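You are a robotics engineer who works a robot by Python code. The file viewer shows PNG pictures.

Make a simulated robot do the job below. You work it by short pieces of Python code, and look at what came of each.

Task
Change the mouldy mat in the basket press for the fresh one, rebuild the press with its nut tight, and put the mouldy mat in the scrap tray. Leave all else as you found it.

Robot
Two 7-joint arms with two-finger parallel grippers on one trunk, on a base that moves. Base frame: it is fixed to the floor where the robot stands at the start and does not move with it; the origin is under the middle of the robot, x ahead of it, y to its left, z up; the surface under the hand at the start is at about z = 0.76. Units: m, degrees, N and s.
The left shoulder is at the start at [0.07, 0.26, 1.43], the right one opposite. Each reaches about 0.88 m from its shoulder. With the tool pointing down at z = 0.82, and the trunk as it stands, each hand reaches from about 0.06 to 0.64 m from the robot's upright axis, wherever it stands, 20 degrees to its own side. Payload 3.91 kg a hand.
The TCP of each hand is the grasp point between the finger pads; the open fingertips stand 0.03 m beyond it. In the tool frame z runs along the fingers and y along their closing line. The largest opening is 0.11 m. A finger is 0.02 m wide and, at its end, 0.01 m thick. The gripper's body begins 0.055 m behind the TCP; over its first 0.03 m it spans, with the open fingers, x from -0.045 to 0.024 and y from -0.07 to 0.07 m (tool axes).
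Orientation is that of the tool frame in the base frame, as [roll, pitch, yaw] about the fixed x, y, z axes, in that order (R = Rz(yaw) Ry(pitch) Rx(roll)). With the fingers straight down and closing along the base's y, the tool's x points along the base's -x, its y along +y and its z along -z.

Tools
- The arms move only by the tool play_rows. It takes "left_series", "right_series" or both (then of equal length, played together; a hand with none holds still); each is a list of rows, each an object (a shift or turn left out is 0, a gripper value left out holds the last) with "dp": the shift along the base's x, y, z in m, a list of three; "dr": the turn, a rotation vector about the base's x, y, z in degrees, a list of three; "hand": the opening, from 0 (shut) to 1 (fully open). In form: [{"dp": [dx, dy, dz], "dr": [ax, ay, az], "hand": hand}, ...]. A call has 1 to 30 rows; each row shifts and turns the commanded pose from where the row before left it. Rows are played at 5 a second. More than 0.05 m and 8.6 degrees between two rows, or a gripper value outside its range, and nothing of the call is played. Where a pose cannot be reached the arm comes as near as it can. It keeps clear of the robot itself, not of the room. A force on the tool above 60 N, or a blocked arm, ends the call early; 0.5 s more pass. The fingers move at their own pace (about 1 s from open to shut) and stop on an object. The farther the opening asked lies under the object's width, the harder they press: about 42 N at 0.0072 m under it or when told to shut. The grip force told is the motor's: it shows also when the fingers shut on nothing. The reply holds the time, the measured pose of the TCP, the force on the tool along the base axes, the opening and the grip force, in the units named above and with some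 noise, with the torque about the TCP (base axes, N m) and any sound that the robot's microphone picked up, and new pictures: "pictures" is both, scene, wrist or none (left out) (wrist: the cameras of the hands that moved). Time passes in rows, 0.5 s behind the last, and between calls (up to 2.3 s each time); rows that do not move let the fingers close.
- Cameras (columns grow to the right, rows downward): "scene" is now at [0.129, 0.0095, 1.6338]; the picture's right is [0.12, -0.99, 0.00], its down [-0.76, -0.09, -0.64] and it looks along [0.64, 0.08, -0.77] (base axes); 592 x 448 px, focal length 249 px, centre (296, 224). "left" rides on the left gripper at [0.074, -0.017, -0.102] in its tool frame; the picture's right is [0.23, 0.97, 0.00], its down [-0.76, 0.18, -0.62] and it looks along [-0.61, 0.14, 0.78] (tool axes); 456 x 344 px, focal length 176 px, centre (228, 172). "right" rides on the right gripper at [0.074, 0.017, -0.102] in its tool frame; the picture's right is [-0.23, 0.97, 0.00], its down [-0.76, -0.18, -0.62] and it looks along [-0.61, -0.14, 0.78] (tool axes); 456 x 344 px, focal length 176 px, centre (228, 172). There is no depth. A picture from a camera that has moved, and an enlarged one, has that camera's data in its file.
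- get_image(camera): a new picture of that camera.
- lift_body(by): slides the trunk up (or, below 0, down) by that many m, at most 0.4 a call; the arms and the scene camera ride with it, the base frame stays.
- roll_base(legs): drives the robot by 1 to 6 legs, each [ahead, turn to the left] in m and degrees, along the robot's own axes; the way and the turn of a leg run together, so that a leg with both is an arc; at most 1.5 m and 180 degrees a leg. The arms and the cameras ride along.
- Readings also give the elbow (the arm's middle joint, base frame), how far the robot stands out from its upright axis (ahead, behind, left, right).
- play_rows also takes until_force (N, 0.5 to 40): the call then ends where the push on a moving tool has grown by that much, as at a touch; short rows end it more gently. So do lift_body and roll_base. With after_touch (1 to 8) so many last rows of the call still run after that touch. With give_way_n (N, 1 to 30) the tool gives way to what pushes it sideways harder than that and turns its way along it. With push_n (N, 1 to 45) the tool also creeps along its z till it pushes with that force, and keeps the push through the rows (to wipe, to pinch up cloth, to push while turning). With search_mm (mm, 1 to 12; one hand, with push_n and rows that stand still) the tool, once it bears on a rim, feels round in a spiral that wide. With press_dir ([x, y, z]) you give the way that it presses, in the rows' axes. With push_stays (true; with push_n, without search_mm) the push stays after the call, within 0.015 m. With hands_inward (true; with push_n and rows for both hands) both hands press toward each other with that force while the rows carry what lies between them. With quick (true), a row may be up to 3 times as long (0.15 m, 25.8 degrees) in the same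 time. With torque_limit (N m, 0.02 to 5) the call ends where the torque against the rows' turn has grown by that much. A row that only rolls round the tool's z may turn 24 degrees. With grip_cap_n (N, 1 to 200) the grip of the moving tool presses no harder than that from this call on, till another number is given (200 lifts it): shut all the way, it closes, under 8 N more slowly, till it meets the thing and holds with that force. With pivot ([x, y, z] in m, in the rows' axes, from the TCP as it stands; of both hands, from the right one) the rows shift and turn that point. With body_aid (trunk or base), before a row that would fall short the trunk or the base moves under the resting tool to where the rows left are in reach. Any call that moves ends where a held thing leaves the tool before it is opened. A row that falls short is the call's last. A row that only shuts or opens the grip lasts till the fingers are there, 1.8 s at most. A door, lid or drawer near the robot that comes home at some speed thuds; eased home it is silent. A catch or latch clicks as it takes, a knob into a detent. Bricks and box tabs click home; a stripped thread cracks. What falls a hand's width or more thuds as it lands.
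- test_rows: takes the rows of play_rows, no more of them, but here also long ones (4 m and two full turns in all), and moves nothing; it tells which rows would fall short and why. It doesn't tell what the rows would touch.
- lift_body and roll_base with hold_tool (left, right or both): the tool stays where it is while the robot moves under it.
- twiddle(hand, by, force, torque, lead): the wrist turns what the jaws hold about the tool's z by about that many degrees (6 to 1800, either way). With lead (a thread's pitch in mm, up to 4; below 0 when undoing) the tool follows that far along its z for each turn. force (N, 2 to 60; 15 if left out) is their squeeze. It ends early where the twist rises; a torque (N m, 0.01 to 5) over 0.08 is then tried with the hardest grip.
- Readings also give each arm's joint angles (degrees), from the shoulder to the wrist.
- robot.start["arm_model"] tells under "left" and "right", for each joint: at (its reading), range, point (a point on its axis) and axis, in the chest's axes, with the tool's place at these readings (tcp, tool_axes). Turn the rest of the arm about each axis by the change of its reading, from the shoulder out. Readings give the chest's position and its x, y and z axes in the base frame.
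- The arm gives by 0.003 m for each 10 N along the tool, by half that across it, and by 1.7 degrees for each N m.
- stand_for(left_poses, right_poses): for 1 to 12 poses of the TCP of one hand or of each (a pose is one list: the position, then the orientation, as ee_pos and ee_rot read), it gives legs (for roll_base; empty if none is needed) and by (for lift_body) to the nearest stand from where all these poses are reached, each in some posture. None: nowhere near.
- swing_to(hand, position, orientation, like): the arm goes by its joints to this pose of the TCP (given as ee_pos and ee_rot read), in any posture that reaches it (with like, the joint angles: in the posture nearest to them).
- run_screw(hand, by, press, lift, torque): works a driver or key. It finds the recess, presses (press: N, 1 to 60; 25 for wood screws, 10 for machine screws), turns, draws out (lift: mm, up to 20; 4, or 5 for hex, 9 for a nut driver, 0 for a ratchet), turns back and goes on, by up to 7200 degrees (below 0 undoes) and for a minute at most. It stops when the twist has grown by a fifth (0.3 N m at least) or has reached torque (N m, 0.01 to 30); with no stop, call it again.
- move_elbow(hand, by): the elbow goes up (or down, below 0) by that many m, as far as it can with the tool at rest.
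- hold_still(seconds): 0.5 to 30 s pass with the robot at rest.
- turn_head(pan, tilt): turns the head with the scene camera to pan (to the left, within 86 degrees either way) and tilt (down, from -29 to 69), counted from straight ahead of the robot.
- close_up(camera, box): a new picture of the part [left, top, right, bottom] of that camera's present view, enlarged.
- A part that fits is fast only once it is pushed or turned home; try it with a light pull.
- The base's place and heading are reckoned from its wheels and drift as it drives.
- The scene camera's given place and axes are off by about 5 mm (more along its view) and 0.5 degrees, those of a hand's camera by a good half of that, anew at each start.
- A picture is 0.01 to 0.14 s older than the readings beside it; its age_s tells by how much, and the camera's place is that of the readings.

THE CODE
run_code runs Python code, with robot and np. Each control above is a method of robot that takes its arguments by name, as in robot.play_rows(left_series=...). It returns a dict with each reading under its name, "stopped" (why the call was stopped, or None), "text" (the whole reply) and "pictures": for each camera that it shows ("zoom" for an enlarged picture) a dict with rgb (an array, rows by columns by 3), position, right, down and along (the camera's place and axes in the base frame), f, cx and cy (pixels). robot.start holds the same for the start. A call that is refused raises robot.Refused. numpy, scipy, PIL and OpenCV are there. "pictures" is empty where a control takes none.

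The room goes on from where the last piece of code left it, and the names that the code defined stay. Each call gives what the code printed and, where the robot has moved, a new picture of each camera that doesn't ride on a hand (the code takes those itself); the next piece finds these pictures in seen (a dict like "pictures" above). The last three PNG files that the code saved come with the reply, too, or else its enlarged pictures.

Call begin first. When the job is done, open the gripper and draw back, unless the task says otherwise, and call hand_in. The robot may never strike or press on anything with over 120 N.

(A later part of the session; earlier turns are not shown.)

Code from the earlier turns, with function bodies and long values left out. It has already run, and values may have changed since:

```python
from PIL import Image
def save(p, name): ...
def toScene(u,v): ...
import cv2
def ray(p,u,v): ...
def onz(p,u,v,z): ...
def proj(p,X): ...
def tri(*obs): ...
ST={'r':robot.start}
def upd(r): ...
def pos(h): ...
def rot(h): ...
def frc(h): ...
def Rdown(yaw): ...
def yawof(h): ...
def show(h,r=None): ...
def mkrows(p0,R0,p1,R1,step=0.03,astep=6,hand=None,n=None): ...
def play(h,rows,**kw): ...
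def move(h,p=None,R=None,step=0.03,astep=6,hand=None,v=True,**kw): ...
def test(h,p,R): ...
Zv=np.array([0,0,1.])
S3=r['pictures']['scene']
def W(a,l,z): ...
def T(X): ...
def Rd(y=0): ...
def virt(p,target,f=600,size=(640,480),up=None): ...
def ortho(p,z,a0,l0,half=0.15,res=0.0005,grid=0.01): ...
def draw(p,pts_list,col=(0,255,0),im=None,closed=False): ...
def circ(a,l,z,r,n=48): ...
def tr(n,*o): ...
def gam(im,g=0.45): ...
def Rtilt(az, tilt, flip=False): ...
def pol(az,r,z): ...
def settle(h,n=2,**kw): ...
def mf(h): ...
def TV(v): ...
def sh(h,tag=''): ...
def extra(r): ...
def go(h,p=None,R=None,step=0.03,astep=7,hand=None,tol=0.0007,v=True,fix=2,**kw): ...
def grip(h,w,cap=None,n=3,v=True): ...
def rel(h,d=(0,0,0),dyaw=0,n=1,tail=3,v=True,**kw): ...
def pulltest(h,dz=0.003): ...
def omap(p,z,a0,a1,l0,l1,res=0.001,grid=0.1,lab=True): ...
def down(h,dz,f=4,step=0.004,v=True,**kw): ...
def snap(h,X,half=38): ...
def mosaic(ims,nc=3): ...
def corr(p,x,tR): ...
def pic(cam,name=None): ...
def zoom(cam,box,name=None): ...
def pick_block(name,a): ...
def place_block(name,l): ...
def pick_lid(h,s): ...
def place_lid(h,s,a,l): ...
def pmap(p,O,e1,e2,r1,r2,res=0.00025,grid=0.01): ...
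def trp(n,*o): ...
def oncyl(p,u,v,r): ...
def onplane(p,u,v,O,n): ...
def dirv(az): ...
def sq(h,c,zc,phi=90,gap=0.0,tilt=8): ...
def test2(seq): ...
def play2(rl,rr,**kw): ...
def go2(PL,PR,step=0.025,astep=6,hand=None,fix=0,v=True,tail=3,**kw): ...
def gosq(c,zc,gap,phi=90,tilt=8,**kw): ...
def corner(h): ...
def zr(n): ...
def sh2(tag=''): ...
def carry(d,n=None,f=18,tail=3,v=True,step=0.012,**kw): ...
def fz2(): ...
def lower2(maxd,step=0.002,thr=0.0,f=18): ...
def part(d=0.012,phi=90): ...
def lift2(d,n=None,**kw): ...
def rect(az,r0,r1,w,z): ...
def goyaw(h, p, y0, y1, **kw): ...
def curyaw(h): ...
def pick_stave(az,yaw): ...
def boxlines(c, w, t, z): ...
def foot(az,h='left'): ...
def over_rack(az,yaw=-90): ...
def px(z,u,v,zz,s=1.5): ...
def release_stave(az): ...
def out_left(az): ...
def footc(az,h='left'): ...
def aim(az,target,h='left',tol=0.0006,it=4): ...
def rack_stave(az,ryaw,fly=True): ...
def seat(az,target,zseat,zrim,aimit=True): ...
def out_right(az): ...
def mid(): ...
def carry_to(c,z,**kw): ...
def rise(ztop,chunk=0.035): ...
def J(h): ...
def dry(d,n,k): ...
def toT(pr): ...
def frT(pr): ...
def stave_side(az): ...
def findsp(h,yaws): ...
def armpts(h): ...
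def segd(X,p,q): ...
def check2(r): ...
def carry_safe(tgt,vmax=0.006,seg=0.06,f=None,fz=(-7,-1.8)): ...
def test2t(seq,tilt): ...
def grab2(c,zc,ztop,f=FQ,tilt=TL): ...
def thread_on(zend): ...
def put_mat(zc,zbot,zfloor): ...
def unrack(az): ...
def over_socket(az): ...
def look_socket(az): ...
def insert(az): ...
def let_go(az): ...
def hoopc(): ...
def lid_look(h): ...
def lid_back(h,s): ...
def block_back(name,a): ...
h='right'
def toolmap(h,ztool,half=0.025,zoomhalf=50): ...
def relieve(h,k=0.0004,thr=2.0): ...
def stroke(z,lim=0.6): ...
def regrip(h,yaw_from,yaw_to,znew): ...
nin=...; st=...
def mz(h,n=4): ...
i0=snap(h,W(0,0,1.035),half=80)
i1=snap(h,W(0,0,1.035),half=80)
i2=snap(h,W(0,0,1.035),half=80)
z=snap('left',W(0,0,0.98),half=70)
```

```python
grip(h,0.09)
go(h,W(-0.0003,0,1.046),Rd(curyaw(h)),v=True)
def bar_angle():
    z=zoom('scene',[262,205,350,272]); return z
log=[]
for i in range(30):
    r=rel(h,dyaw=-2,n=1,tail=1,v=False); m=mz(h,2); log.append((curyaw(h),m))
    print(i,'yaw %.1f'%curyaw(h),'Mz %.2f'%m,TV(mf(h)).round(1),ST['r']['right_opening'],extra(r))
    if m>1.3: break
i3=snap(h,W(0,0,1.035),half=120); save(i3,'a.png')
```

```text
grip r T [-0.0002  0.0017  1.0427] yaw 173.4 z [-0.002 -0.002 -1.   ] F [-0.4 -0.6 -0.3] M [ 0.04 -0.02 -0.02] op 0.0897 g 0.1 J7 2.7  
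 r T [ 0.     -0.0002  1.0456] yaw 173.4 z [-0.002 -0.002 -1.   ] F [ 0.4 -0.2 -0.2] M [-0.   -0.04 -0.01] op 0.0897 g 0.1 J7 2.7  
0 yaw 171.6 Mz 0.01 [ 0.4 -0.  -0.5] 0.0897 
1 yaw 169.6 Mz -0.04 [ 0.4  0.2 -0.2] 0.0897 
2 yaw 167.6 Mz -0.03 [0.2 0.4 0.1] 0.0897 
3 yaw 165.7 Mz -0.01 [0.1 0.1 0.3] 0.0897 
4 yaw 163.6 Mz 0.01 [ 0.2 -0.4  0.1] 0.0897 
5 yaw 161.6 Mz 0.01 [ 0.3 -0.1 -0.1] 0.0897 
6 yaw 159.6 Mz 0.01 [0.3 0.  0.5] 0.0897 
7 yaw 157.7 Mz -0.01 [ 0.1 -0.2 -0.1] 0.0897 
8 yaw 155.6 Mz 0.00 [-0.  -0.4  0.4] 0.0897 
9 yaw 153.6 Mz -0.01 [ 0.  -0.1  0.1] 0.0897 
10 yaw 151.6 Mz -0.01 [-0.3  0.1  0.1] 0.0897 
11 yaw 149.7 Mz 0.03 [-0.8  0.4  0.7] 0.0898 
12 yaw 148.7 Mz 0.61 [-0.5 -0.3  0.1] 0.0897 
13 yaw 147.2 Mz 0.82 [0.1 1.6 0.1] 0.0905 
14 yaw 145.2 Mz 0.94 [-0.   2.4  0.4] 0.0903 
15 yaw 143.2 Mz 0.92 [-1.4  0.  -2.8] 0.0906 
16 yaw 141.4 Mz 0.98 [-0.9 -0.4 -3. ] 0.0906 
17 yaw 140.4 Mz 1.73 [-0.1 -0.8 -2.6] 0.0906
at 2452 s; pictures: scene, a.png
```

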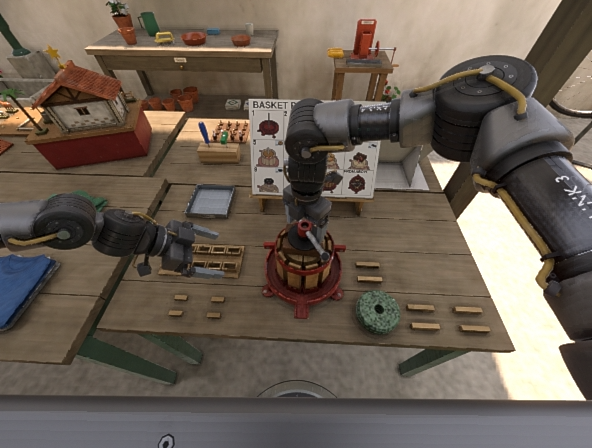

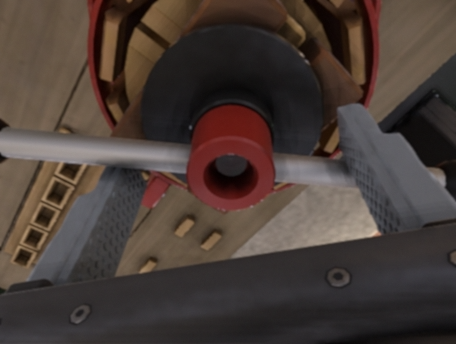

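```python
upd(robot.hold_still(seconds=3)); print('yaw %.1f Mz %.2f'%(curyaw(h),mz(h,4)),extra(ST['r']))
r=rel(h,dyaw=-0.6,n=1,tail=2,v=False); print('yaw %.1f Mz %.2f'%(curyaw(h),mz(h,4)),extra(r))
r=rel(h,dyaw=15,n=5,v=True)
rel(h,d=(0,0,0.06),n=4,until_force=6)
go(h,W(-0.05,-0.33,1.09),Rd(90),fix=0,v=False)
z=snap('left',W(0,0,0.97),half=90); Image.fromarray(gam(virt(z,W(0,0,0.97),f=900,size=(700,520))['rgb'],0.6)).save('b.png')
zs=zoom('scene',[245,205,365,300],'a.png')
```

```text
yaw 140.4 Mz 1.72 
yaw 140.4 Mz 1.97 
 r T [-0.0017 -0.0013  1.0453] yaw 151.9 z [-0.003 -0.002 -1.   ] F [ 0.1  0.2 -0. ] M [0.02 0.04 0.03] op 0.09 g 0.1 J7 25.9  
 r T [-0.0017 -0.0017  1.1044] yaw 151.9 z [-0.003 -0.002 -1.   ] F [ 0.2 -0.2  0.4] M [ 0.02  0.   -0.02] op 0.09 g 0.0 J7 27.3
at 2466 s; pictures: scene, b.png, a.png
```

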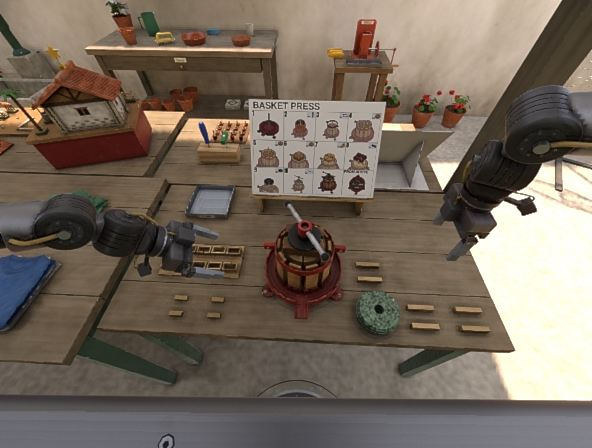

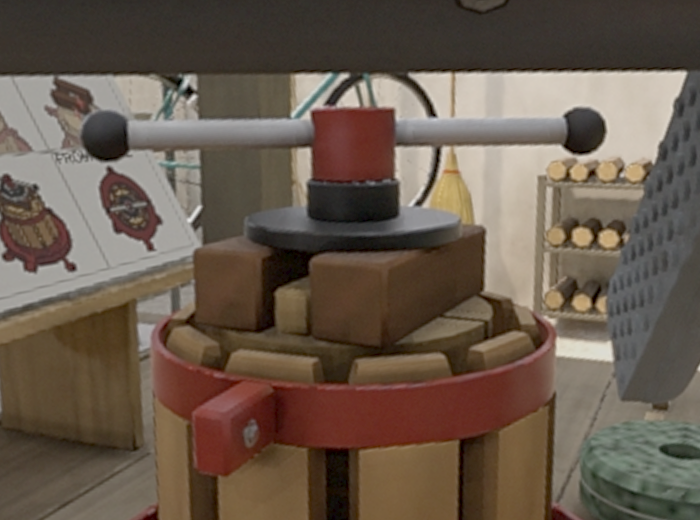

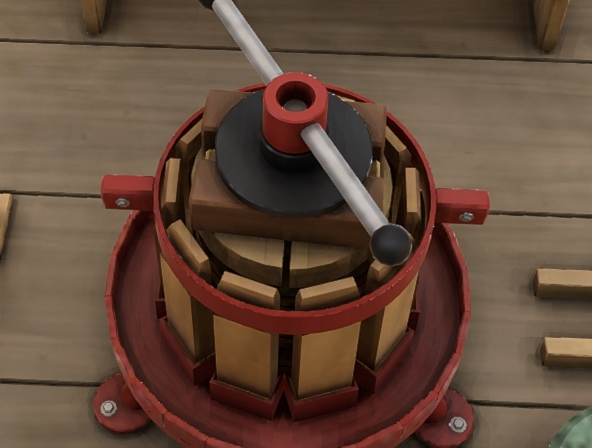

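```python
go('left',W(0.10,0.39,1.0),Rtilt(180,20),fix=0)
TR1=snap('left',W(0.32,0.39,0.78),half=80)
go('left',W(0.10,0.39,0.90),Rtilt(180,20),fix=0,v=False)
TR2=snap('left',W(0.32,0.39,0.78),half=80)
go('left',W(-0.05,0.30,1.05),Rd(-45),fix=0,v=False)
Image.fromarray(np.hstack([gam(omap(z,0.79,0.2,0.45,0.27,0.52,res=0.0004,grid=0.02),0.8) for z in (TR1,TR2)])).save('a.png')
go('right',W(-0.30,-0.45,0.95),Rd(60),fix=0,v=False)
Ru=Rtilt(235,30); test('right',W(-0.33,-0.42,0.70),Ru)
```

```text
l T [0.0984 0.3888 0.9999] yaw 0.1 z [ 0.342 -0.001 -0.94 ] F [ 0.6  0.4 -0.1] M [0.01 0.03 0.  ] op 0.1097 g 0.0 J7 124.3  
every row is in reach
at 2476 s; pictures: scene, a.png
```

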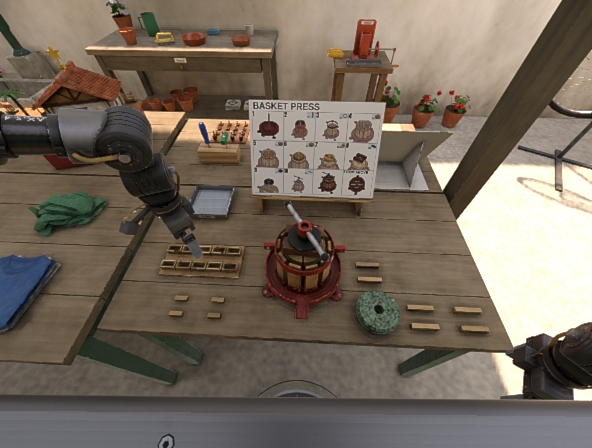

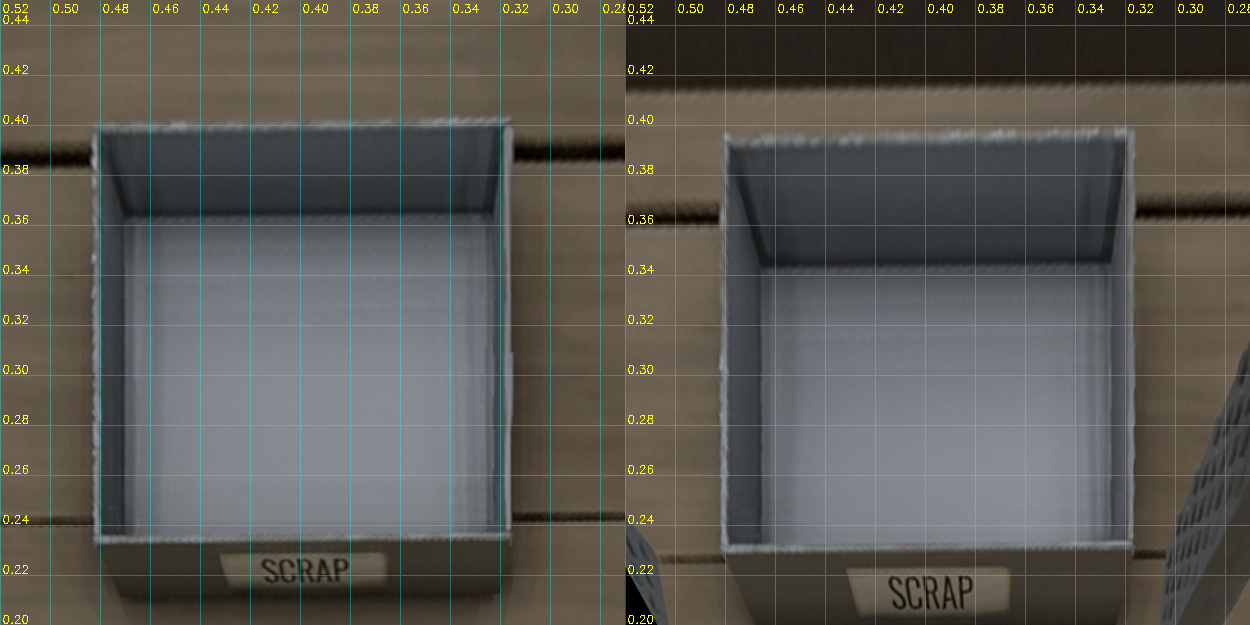

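```python
go('right',W(-0.33,-0.42,0.90),Ru,fix=0,v=False)
go('right',W(-0.33,-0.42,0.72),Ru,fix=0,step=0.02,until_force=8)
U=pic('right'); Image.fromarray(gam(virt(U,W(-0.15,0.0,0.4),f=300,size=(800,600))['rgb'],0.7)).save('a.png')
go('right',W(-0.33,-0.42,0.95),Ru,fix=0,v=False); go('right',W(-0.15,-0.42,1.08),Rd(60),fix=0,v=False)
def pose6(p,R): return list(map(float,p))+list(map(float,R.as_euler('xyz',degrees=True)))
r=robot.stand_for(left_poses=[pose6(W(0.288,0.40,0.797),Rd(0)),pose6(W(0.288,0.40,0.88),Rd(0))]); print(r['text'])
print(T(np.r_[ST['r']['robot x, y, heading'][:2],0]),ST['r']['robot x, y, heading'],ST['r']['chest position'])
```

```text
r T [-0.3312 -0.4225  0.7191] yaw 54.8 z [ 0.289  0.412 -0.864] F [ 0.4 -0.1 -0.3] M [ 0.03 -0.03 -0.03] op 0.09 g 0.0 J7 42.9  
OFF 0.005 r T [-0.152  -0.4167  1.0765] yaw 60.2 z [-0.002 -0.003 -1.   ] F [0.1 0.1 0.3] M [-0.02 -0.03  0.  ] op 0.09 g 0.0 J7 92.0  
legs: [[0.3, 0.0]]
by: -0.1
[-0.5239 -0.005   0.    ] [0.1852, -0.1019, 20.2] [0.182, -0.1025, 1.3477]
at 2491 s; pictures: scene, a.png
```

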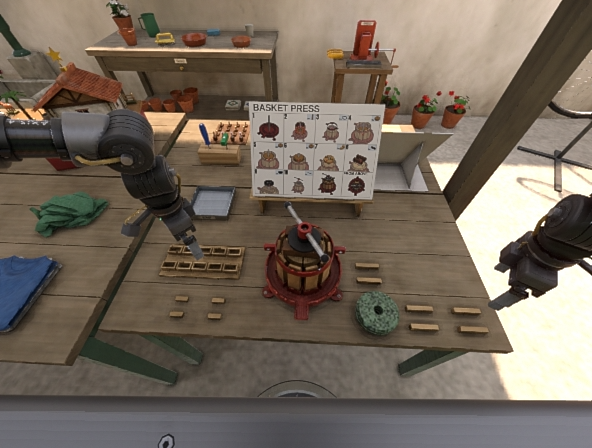

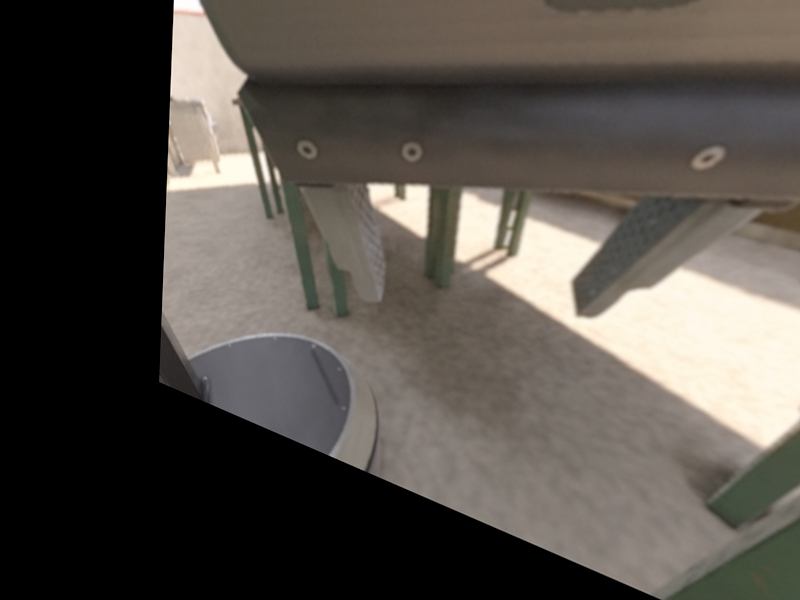

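```python
Uv=virt(U,W(-0.15,0.0,0.4),f=300,size=(800,600))
for zz in (0.1,0.2,0.3): print(zz,T(onz(Uv,207,395,zz)),T(onz(Uv,376,410,zz)))
go('left',W(-0.2,0.25,1.09),Rd(-60),fix=0,v=False)
go('right',W(-0.12,-0.48,1.09),Rd(60),fix=0,v=False)
r=upd(robot.roll_base(legs=[[0,-15]])); print(r['robot x, y, heading'],r['stopped'],extra(r))
h='left'; MC=(-0.1285,-0.2262)
go(h,W(-0.20,-0.05,1.09),Rd(-60),fix=0,v=False,hand=1)
go(h,W(-0.17,-0.20,1.05),Rd(-50),fix=0,v=False)
go(h,W(-0.15,-0.215,0.94),Rd(-50),fix=0,v=True); print(J(h))
z=snap(h,W(*MC,0.815),half=100)
q=dict(z); q['rgb']=draw(z,[circ(*MC,0.8135,0.0617)])
Image.fromarray(gam(omap(q,0.8135,-0.21,-0.05,-0.31,-0.15,res=0.00025,grid=0.02),0.7)).save('a.png')
```

```text
0.1 [-0.6307  0.2274  0.1   ] [-0.2364 -0.0305  0.1   ]
0.2 [-0.5978  0.1178  0.2   ] [-0.2625 -0.1015  0.2   ]
0.3 [-0.565   0.0082  0.3   ] [-0.2886 -0.1726  0.3   ]
OFF 0.008 l T [-0.1921  0.2501  1.0881] yaw -59.7 z [-0.002 -0.001 -1.   ] F [ 0.3 -0.4 -0.6] M [ 0.    0.01 -0.04] op 0.1097 g 0.0 J7 130.1  left hand out of reach, approached as far as the arm can: row 6 (row 6: joint 4 at its end (1 is at the shoulder); short by 0.006 m and 1.0 degrees)
[0.1834, -0.1035, 5.2] None 
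 l T [-0.15   -0.2128  0.9399] yaw -49.8 z [ 0.002 -0.005 -1.   ] F [ 0.3 -0.4 -0.6] M [-0.03 -0.01 -0.03] op 0.1097 g 0.1 J7 149.7  
[  84.   -21.8 -114.7   74.3  -66.7    0.3  149.7]
at 2502 s; pictures: scene, a.png
```

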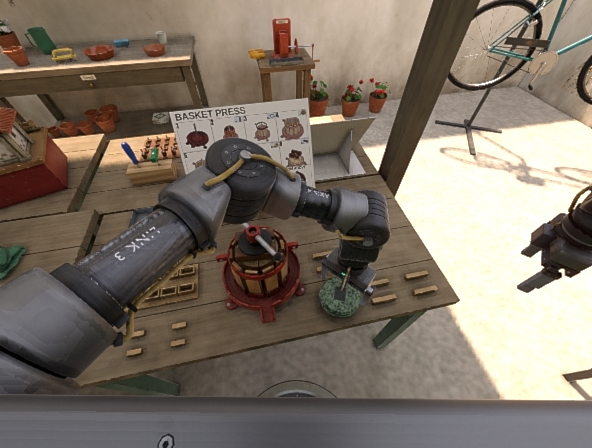

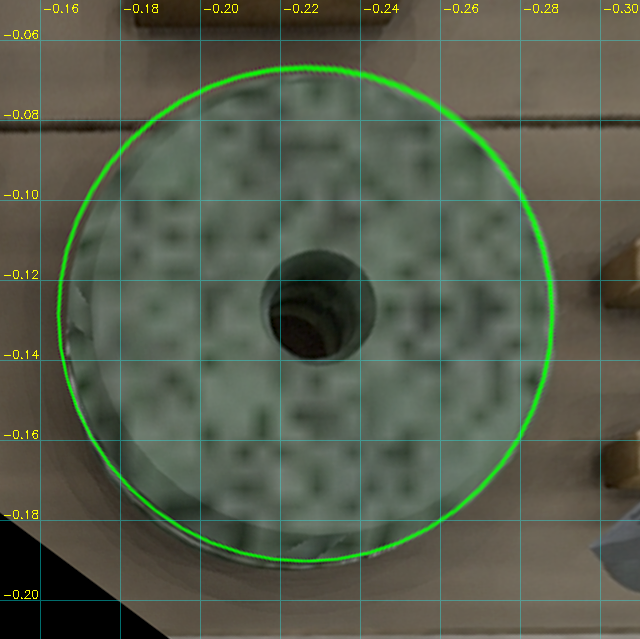

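```python
MC=(-0.129,-0.2268); YW=-65; dv=dirv(YW); R=Rd(YW)
pa=W(*MC,0.8135)-0.047*dv
test(h,pa,R); test(h,W(*MC,0.8135)-0.036*dv,R)
go(h,pa+0.06*Zv,R,v=False)
r=go(h,pa,R,step=0.008,until_force=3); assert not r['stopped'] and np.linalg.norm(pos(h)-pa)<0.003
r=rel(h,d=TV(dv)*0.0115,n=7); print((W(*MC,0)-pos(h))@dv,extra(r),J(h))
grip(h,0.104,cap=200); grip(h,0.100)
assert ST['r']['left_opening']>0.107
i1=snap(h,W(*MC,0.81),half=120)
rel(h,d=(0,0,0.012),n=4)
upd(robot.hold_still(seconds=4)); sh(h)
i2=snap(h,W(*MC,0.822),half=120)
Image.fromarray(gam(mosaic([i1['rgb'],i2['rgb']],2),0.7)).save('a.png')
```

```text
every row is in reach
every row is in reach
 l T [-0.1496 -0.1841  0.8131] yaw -65.0 z [-0.003 -0.001 -1.   ] F [-0.1 -0.1 -0. ] M [-0.02  0.02  0.02] op 0.1097 g 0.0 J7 118.1  
 l T [-0.1449 -0.1941  0.8132] yaw -65.2 z [ 0.001 -0.002 -1.   ] F [-1.   1.3  1.5] M [ 0.06 -0.05 -0.02] op 0.1097 g 0.1 J7 113.8  
0.03638374750957243  [  63.6  -20.3 -113.4   54.   -64.6  -12.2  113.8]
grip l T [-0.1439 -0.1954  0.8119] yaw -65.2 z [ 0.001 -0.002 -1.   ] F [-0.5  0.9  0.4] M [0.06 0.01 0.01] op 0.1042 g 0.0 J7 113.7  
grip l T [-0.1438 -0.1954  0.8117] yaw -65.2 z [ 0.001 -0.002 -1.   ] F [-0.5  1.1  0.2] M [ 0.    0.01 -0.03] op 0.1005 g 0.0 J7 113.6  
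Traceback (most recent call last):
  File "code120", line 9, in <module>
    assert ST['r']['left_opening']>0.107
           ^^^^^^^^^^^^^^^^^^^^^^^^^^^^^
AssertionError
at 2516 s; pictures: scene
```

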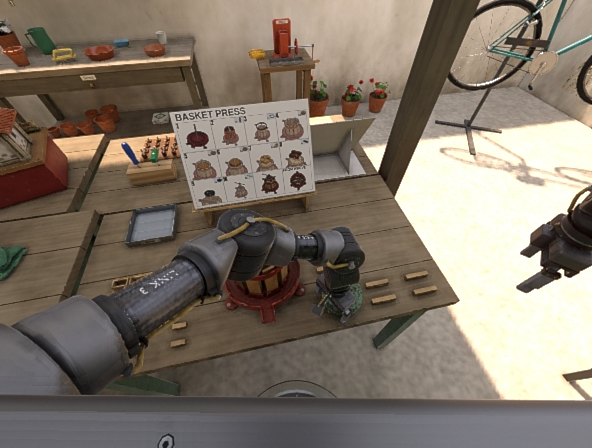

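```python
grip(h,0.11); rel(h,d=-TV(dv)*0.006,n=3,v=False); rel(h,d=(0,0,0.07),n=5,v=False)
go(h,W(-0.135,-0.215,0.93),Rd(-90),fix=0,v=True); print(J(h))
z=snap(h,W(*MC,0.815),half=100); MZ=z
Image.fromarray(gam(omap(z,0.8135,-0.205,-0.045,-0.315,-0.155,res=0.00016,grid=0.02),0.6)).save('a.png')
```

```text
grip l T [-0.1448 -0.1951  0.8143] yaw -65.2 z [ 0.  0. -1.] F [-0.1 -0.1  0.1] M [-0.   -0.01  0.  ] op 0.1102 g 0.0 J7 113.7  
 l T [-0.1351 -0.2153  0.9304] yaw -89.8 z [-0.002 -0.    -1.   ] F [-0.2  0.2  0.2] M [ 0.01 -0.    0.01] op 0.1102 g 0.1 J7 100.1  
[  77.2  -20.3 -106.3   66.6  -74.5   -6.2  100.1]
at 2522 s; pictures: scene, a.png
```

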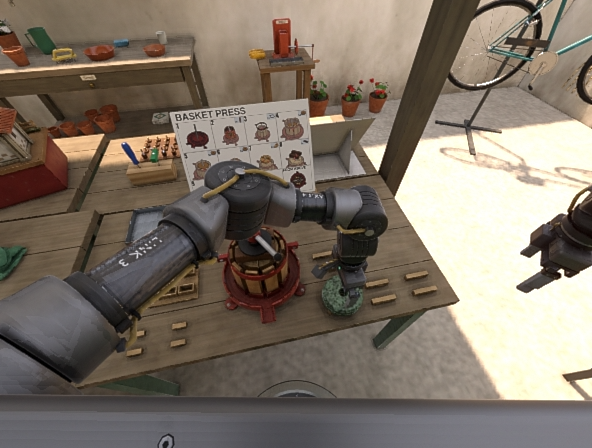

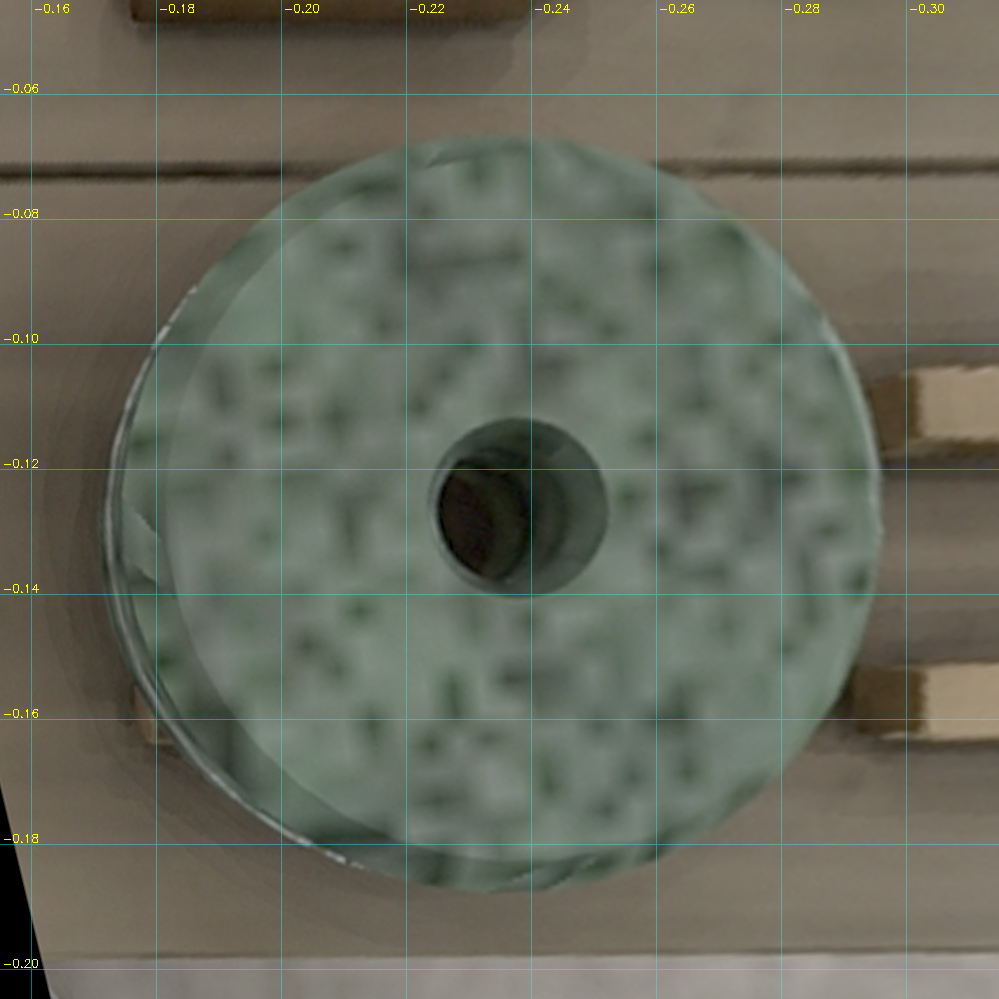

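```python
MC=(-0.1272,-0.2352); YW=-84; dv=dirv(YW); R=Rd(YW)
pa=W(*MC,0.8145)-0.047*dv
test(h,W(*MC,0.8145)-0.031*dv,R)
go(h,pa+0.06*Zv,R,v=False)
r=go(h,pa,R,step=0.008,until_force=3); assert not r['stopped'] and np.linalg.norm(pos(h)-pa)<0.003
for i in range(4):
    r=rel(h,d=TV(dv)*(0.008 if i==0 else 0.003),n=4 if i==0 else 2); print('   ',round((W(*MC,0)-pos(h))@dv,4),extra(r))
i0=snap(h,W(*MC,0.81),half=120)
grip(h,0.106,cap=200)
i1=snap(h,W(*MC,0.81),half=120)
Image.fromarray(gam(mosaic([i0['rgb'],i1['rgb']],2),0.7)).save('a.png')
```

```text
every row is in reach
 l T [-0.1322 -0.1883  0.8144] yaw -84.4 z [-0.005 -0.001 -1.   ] F [ 0.2 -0.1 -0.2] M [ 0.01 -0.    0.01] op 0.1102 g 0.1 J7 95.1  
 l T [-0.132  -0.1958  0.8156] yaw -84.4 z [-0.005 -0.001 -1.   ] F [-0.4  0.2 -0.1] M [ 0.01 -0.    0.01] op 0.1102 g 0.0 J7 93.9  
    0.0397 
 l T [-0.1294 -0.2004  0.8143] yaw -84.4 z [-0.003 -0.    -1.   ] F [ 1.  1. -0.] M [ 0.01 -0.06 -0.01] op 0.1102 g 0.0 J7 93.6  
    0.0348 
 l T [-0.13   -0.2036  0.8161] yaw -84.4 z [-0.003 -0.    -1.   ] F [-0.8  1.2  1.3] M [ 0.02 -0.06  0.  ] op 0.1102 g 0.7 J7 93.0  
    0.0317 
 l T [-0.129  -0.2062  0.8156] yaw -84.5 z [-0.002 -0.    -1.   ] F [-0.3  1.6  1.1] M [ 0.08 -0.11  0.01] op 0.1102 g 0.2 J7 83.1  
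    0.029 
grip l T [-0.129  -0.2064  0.8156] yaw -84.5 z [-0.002 -0.    -1.   ] F [-0.2  0.8  0.5] M [ 0.09 -0.1  -0.02] op 0.1094 g 19.8 J7 83.1
at 2537 s; pictures: scene, a.png
```

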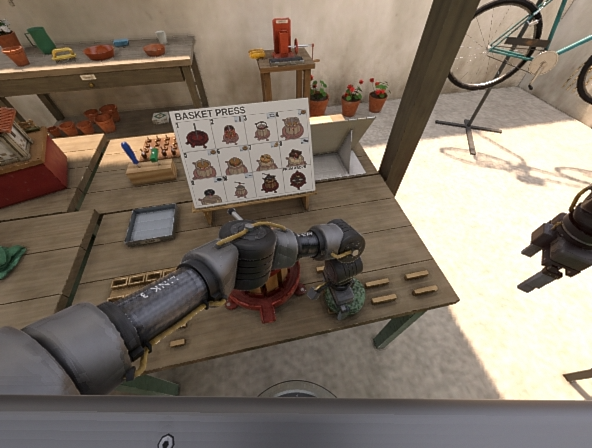

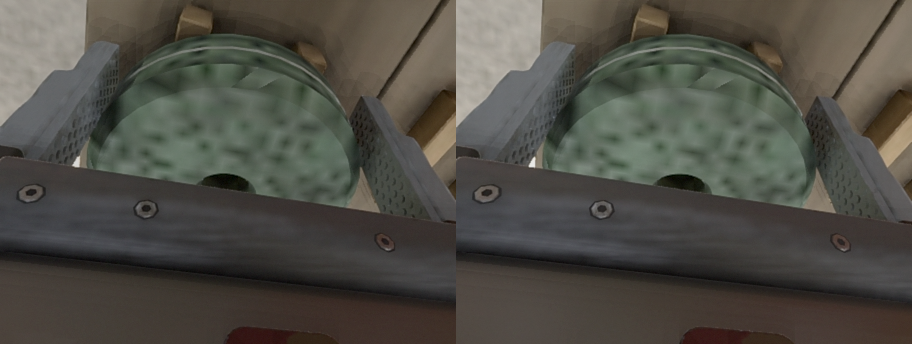

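```python
grip(h,0.100); assert ST['r']['left_opening']>0.107
rel(h,d=(0,0,0.012),n=4)
rel(h,d=(0,0.012,0.006),n=3)
for i in range(2):
    for d in [(0,0.015,0),(0,0,0.015),(0.012,0,0)]:
        d=np.array(d); rel(h,d=d,n=1,tail=0,v=False); rel(h,d=-d,n=1,tail=1,v=False)
    sh(h)
upd(robot.hold_still(seconds=10)); sh(h)
i2=snap(h,pos(h)+0.037*dv-0.0056*Zv,half=120)
Image.fromarray(gam(mosaic([i1['rgb'],i2['rgb']],2),0.7)).save('a.png')
```

```text
grip l T [-0.1289 -0.2067  0.8156] yaw -84.5 z [-0.     0.002 -1.   ] F [-0.3  0.8  0.6] M [-0.09  0.06  0.  ] op 0.1096 g 41.0 J7 83.1  
 l T [-0.1303 -0.2076  0.8269] yaw -84.5 z [-0.004  0.001 -1.   ] F [-0.1 -0.4 -3.5] M [ 0.16  0.   -0.01] op 0.1095 g 41.2 J7 84.9  
 l T [-0.1316 -0.1938  0.8336] yaw -84.5 z [-0.004  0.001 -1.   ] F [-0.  -0.2 -3.2] M [0.15 0.03 0.03] op 0.1095 g 41.6 J7 87.7  
 l T [-0.129  -0.193   0.8334] yaw -84.3 z [-0.005 -0.001 -1.   ] F [ 0.5 -0.2 -4.2] M [0.12 0.01 0.01] op 0.1095 g 40.9 J7 87.0  
 l T [-0.1306 -0.193   0.8323] yaw -84.4 z [-0.007 -0.002 -1.   ] F [ 0.2  0.4 -3.8] M [ 0.16  0.02 -0.03] op 0.1095 g 40.9 J7 86.6  
 l T [-0.1302 -0.1931  0.8319] yaw -84.5 z [-0.007 -0.002 -1.   ] F [ 0.   0.1 -3.7] M [ 0.11 -0.    0.03] op 0.1095 g 40.5 J7 86.5
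at 2559 s; pictures: scene, a.png
```

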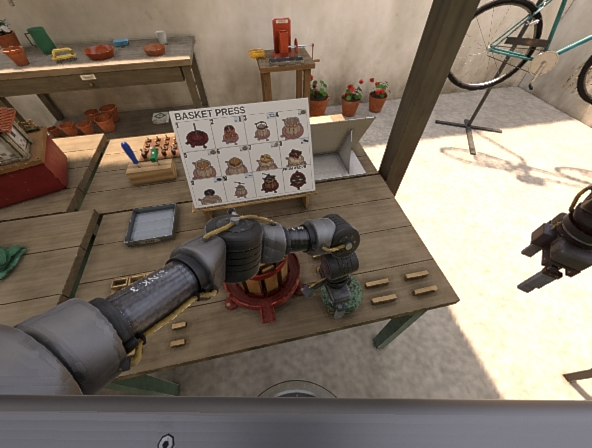

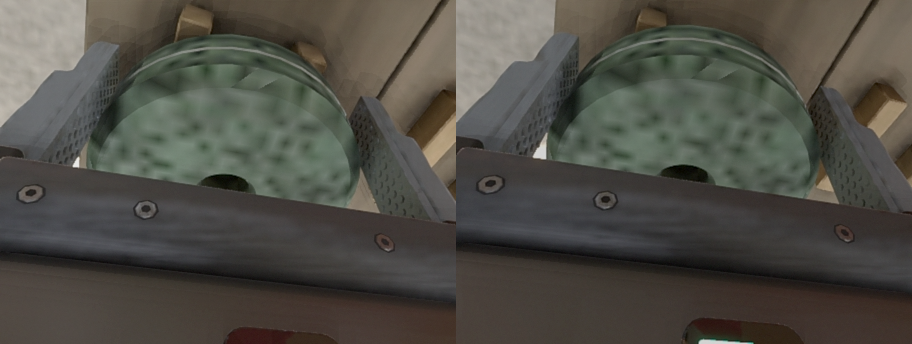

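```python
def held():
    ok=ST['r']['left_opening']>0.108 and ST['r']['left_finger_force']>30 and not ST['r']['stopped']
    sh('left'); assert ok and not extra(ST['r'])
way=[(W(-0.15,-0.19,0.885),-84),(W(-0.185,-0.14,0.885),-84),(W(-0.185,0.0,0.885),-84),(W(-0.185,0.13,0.885),-84),(W(-0.13,0.26,0.875),-60),(W(-0.05,0.37,0.86),-20)]
rows=[]; p,R=pos(h),rot(h)
for q,y in way: rows+=mkrows(p,R,q,Rd(y),n=1); p,R=q,Rd(y)
t=robot.test_rows(left_series=rows)['text']; print(t); assert 'every row' in t
for q,y in way:
    go(h,q,Rd(y),step=0.008,astep=2.5,fix=0,v=False); held()
```

```text
every row is in reach
 l T [-0.1494 -0.1915  0.8863] yaw -83.9 z [ 0.003  0.002 -1.   ] F [-0.3  0.1 -3.7] M [0.17 0.03 0.  ] op 0.1095 g 40.9 J7 103.8  
 l T [-0.1851 -0.1394  0.8842] yaw -83.8 z [ 0.003  0.002 -1.   ] F [-0.2  0.3 -3.6] M [ 0.12  0.   -0.03] op 0.1095 g 41.3 J7 119.0  
 l T [-0.1844 -0.      0.8852] yaw -83.9 z [-0.007 -0.002 -1.   ] F [-0.  -0.1 -3.9] M [ 0.12 -0.02  0.03] op 0.1095 g 40.3 J7 124.7  
 l T [-0.1845  0.1305  0.8856] yaw -83.9 z [-0.001 -0.004 -1.   ] F [ 0.  -0.  -3.8] M [0.13 0.02 0.  ] op 0.1095 g 40.9 J7 115.5  
 l T [-0.1308  0.2605  0.8733] yaw -60.4 z [ 0.008  0.    -1.   ] F [ 0.3 -0.3 -4.1] M [ 0.07  0.05 -0.01] op 0.1095 g 41.2 J7 104.0  
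OFF 0.004 l T [-0.0492  0.3733  0.8623] yaw -19.9 z [-0.003 -0.004 -1.   ] F [ 0.1  0.2 -3.5] M [0.06 0.13 0.03] op 0.1095 g 41.1 J7 116.6  
 l T [-0.0492  0.3733  0.8623] yaw -19.9 z [-0.003 -0.004 -1.   ] F [ 0.1  0.2 -3.5] M [0.06 0.13 0.03] op 0.1095 g 41.1 J7 116.6
at 2581 s; pictures: scene
```

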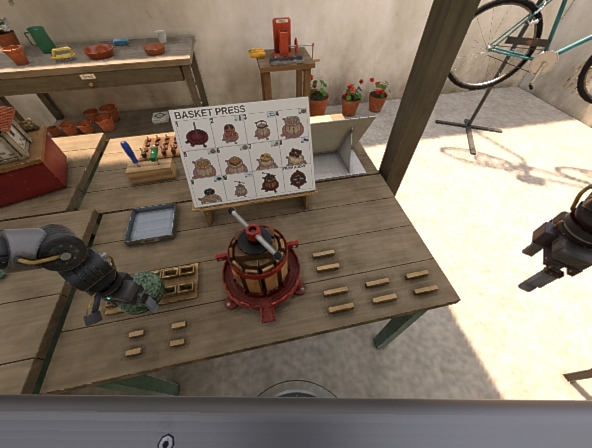

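```python
test(h,W(0.09,0.39,0.86),Rd(-10))
go(h,W(0.09,0.39,0.86),Rd(-10),step=0.008,astep=2.5,fix=0,v=False); held()
r=upd(robot.roll_base(legs=[[0.19,0]],hold_tool='left')); print(r['robot x, y, heading'],r['stopped'],extra(r)); sh('left'); sh('right')
TT=W(0.325-0.037,0.40,0.80)
test(h,TT+0.05*Zv,Rd(0)); test(h,TT,Rd(0))
```

```text
every row is in reach
 l T [0.0881 0.3876 0.8589] yaw -10.1 z [-0.     0.007 -1.   ] F [ 0.5 -0.1 -3.8] M [0.03 0.13 0.  ] op 0.1095 g 40.5 J7 113.5  
[0.3657, -0.0825, 5.6] None 
 l T [0.0837 0.3918 0.859 ] yaw -9.9 z [-0.007 -0.001 -1.   ] F [ 0.5 -0.8 -4. ] M [0.01 0.16 0.05] op 0.1095 g 41.0 J7 117.5  
 r T [-0.0687 -0.6054  1.0901] yaw 45.2 z [-0.     0.002 -1.   ] F [-0.1  0.1 -0.9] M [-0.01 -0.02  0.  ] op 0.09 g 0.2 J7 74.3  
every row is in reach
every row is in reach
at 2589 s; pictures: scene
```

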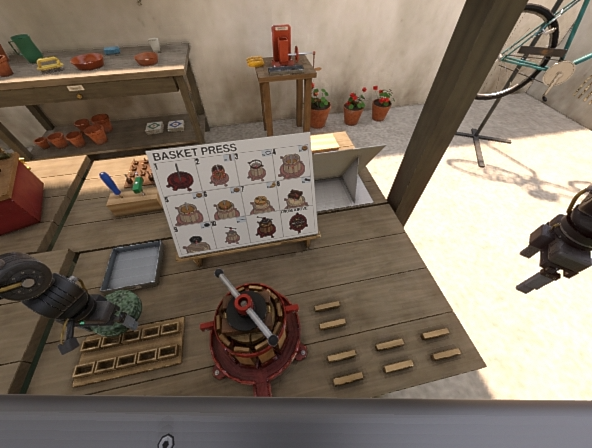

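```python
go(h,W(0.288,0.40,0.84),Rd(0),step=0.008,astep=2.5,fix=1,v=False); held()
p=pic('left')
sq_=np.array([W(a,l,0.785) for a,l in [(0.241,0.316),(0.241,0.483),(0.409,0.483),(0.409,0.316),(0.241,0.316)]])
Image.fromarray(cv2.resize(draw(p,[sq_]),None,fx=2,fy=2)).save('a.png')
upd(robot.turn_head(pan=25,tilt=50)); s=pic('scene'); u,v=proj(s,W(0.32,0.40,0.8))
z=zoom('scene',[u-55,v-41,u+55,v+41]); Image.fromarray(draw(z,[sq_])).save('b.png')
```

```text
l T [0.2875 0.3994 0.8411] yaw -0.1 z [-0.002  0.    -1.   ] F [ 0.1 -0.1 -3.4] M [-0.02  0.09 -0.02] op 0.1095 g 40.4 J7 111.1
at 2598 s; pictures: scene, a.png, b.png
```

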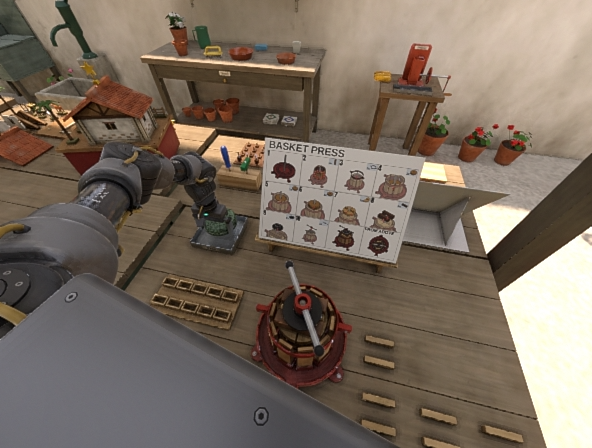

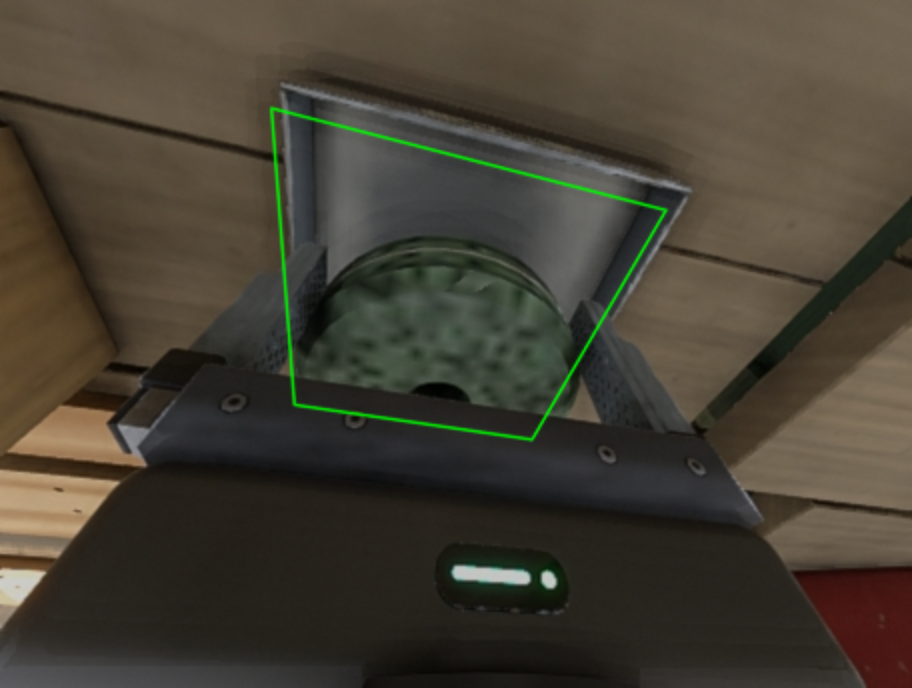

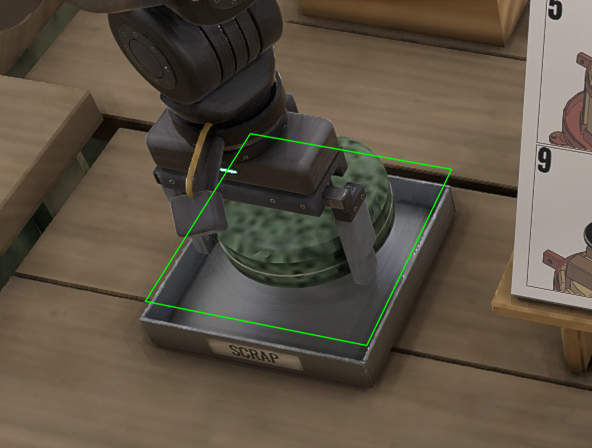

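```python
c1=T(onz(p,281/2,83/2,0.785)); c2=T(onz(p,690/2,189/2,0.785)); print(c1,c2)
ca=(c1[0]+c2[0])/2+0.084; cl=(c1[1]+c2[1])/2; print(ca,cl)
go(h,W(ca-0.037,cl,0.83),Rd(0),step=0.005,fix=1,v=False); held()
st=down(h,0.04,f=4,step=0.002); assert st and pos(h)[2]<0.805
for j in range(3):
    rel(h,d=(0,0,-0.001))
    if mf(h)[2]>-1.5: break
grip(h,0.11); rel(h,d=(-0.006,0,0.002),n=3); rel(h,d=(0,0,0.04),n=5); rel(h,d=(0,0,0.09),n=4,v=False)
go(h,W(ca-0.01,cl,0.95),Rd(0),fix=0,v=False)
save(pic('left'),'a.png')
```

```text
[0.2324 0.3204 0.785 ] [0.231  0.4885 0.785 ]
0.3157286739093834 0.4044547346947823
 l T [0.2783 0.405  0.8313] yaw 0.1 z [ 0.002  0.002 -1.   ] F [-0.1  0.3 -3.6] M [0.02 0.18 0.04] op 0.1095 g 40.6 J7 111.4  
down stopped in row 18 (left hand): the force on the tool changed by as much as was asked; the commanded pose now lies on the row's line, as far along as the tool got l T [0.2785 0.4025 0.7987] yaw -0.1 z [ 0.005 -0.    -1.   ] F [-0.2  0.2 -2.5] M [-0.03  0.11 -0.02] op 0.1095 g 40.1 J7 111.0  
 l T [0.2792 0.4037 0.8   ] yaw 0.0 z [ 0.005  0.    -1.   ] F [-0.1  0.2 -0.9] M [0.01 0.16 0.  ] op 0.1095 g 41.1 J7 110.8  
grip l T [0.2792 0.4037 0.7999] yaw 0.0 z [ 0.005  0.    -1.   ] F [-0.1  0.2 -0.6] M [-0.02 -0.    0.01] op 0.1099 g 0.0 J7 110.8  
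 l T [0.2715 0.4042 0.7993] yaw -0.1 z [ 0.002 -0.    -1.   ] F [ 0.1  0.4 -0.4] M [-0.03 -0.01  0.  ] op 0.1099 g 0.1 J7 111.4  
 l T [0.2735 0.4051 0.8407] yaw -0.1 z [ 0.003 -0.    -1.   ] F [0.3 0.  0.2] M [ 0.01 -0.   -0.02] op 0.1099 g 0.1 J7 112.0
at 2613 s; pictures: scene, a.png
```

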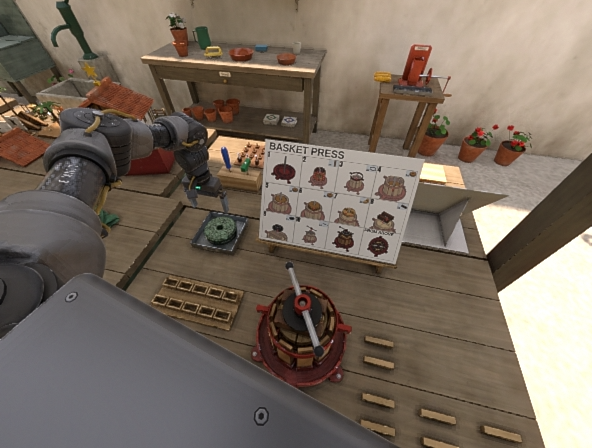

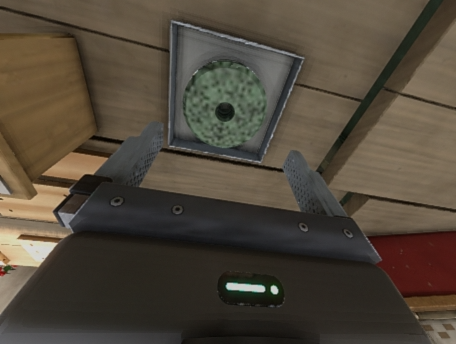

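```python
go(h,W(0.14,0.42,1.03),Rd(-20),fix=0,v=False)
grip('right',0.11,v=False)
r=upd(robot.roll_base(legs=[[-0.19,0],[0,12]])); print(r['robot x, y, heading'],r['stopped'],extra(r)); sh('left'); sh('right')
upd(robot.turn_head(pan=0,tilt=52)); s=pic('scene'); u,v=proj(s,W(0,0,0.91))
za=zoom('scene',[u-68,v-52,u+68,v+52],'a.png')
Image.fromarray(np.hstack([cv2.resize(S3['rgb'],None,fx=1.3,fy=1.3),cv2.resize(s['rgb'],None,fx=1.3,fy=1.3)])).save('b.png')
```

```text
[0.1744, -0.1039, 17.5] None 
 l T [-0.1487  0.5482  1.0299] yaw -8.4 z [ 0.005 -0.001 -1.   ] F [-0.2 -0.3  0.6] M [ 0.01 -0.   -0.01] op 0.1099 g 0.0 J7 106.9  
 r T [-0.1473 -0.4995  1.0894] yaw 56.9 z [ 0.002  0.003 -1.   ] F [-0.2  0.4  0. ] M [0.03 0.02 0.02] op 0.1096 g 0.0 J7 74.3
at 2621 s; pictures: scene, a.png, b.png
```

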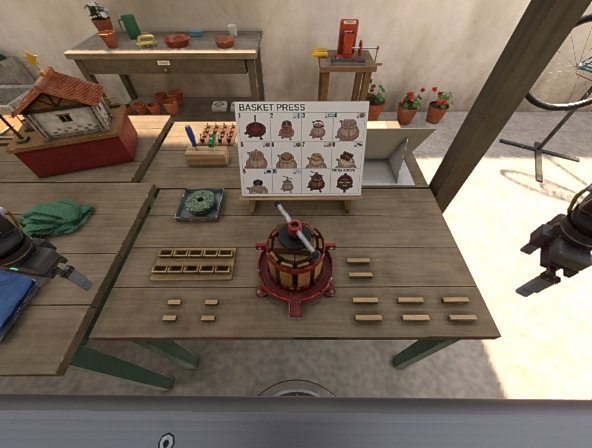

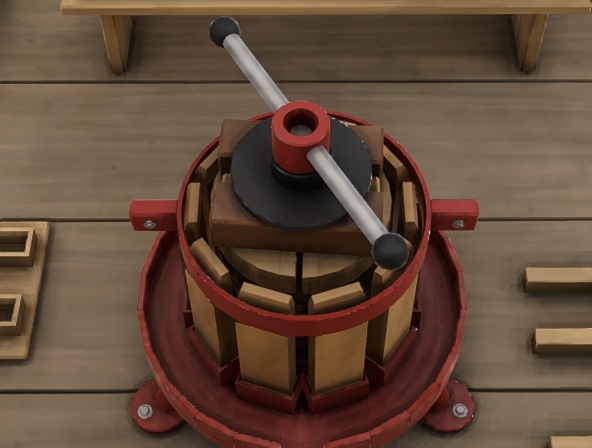

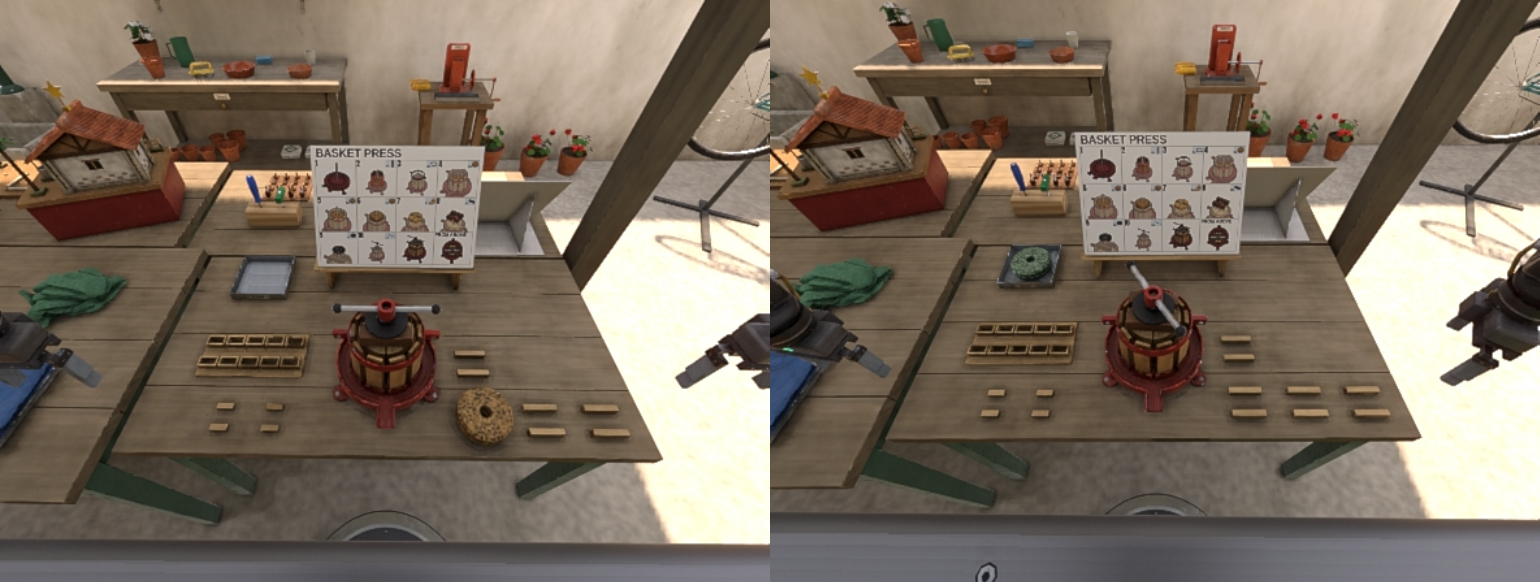

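Request:
hand_in()

```text
Handed in.
```

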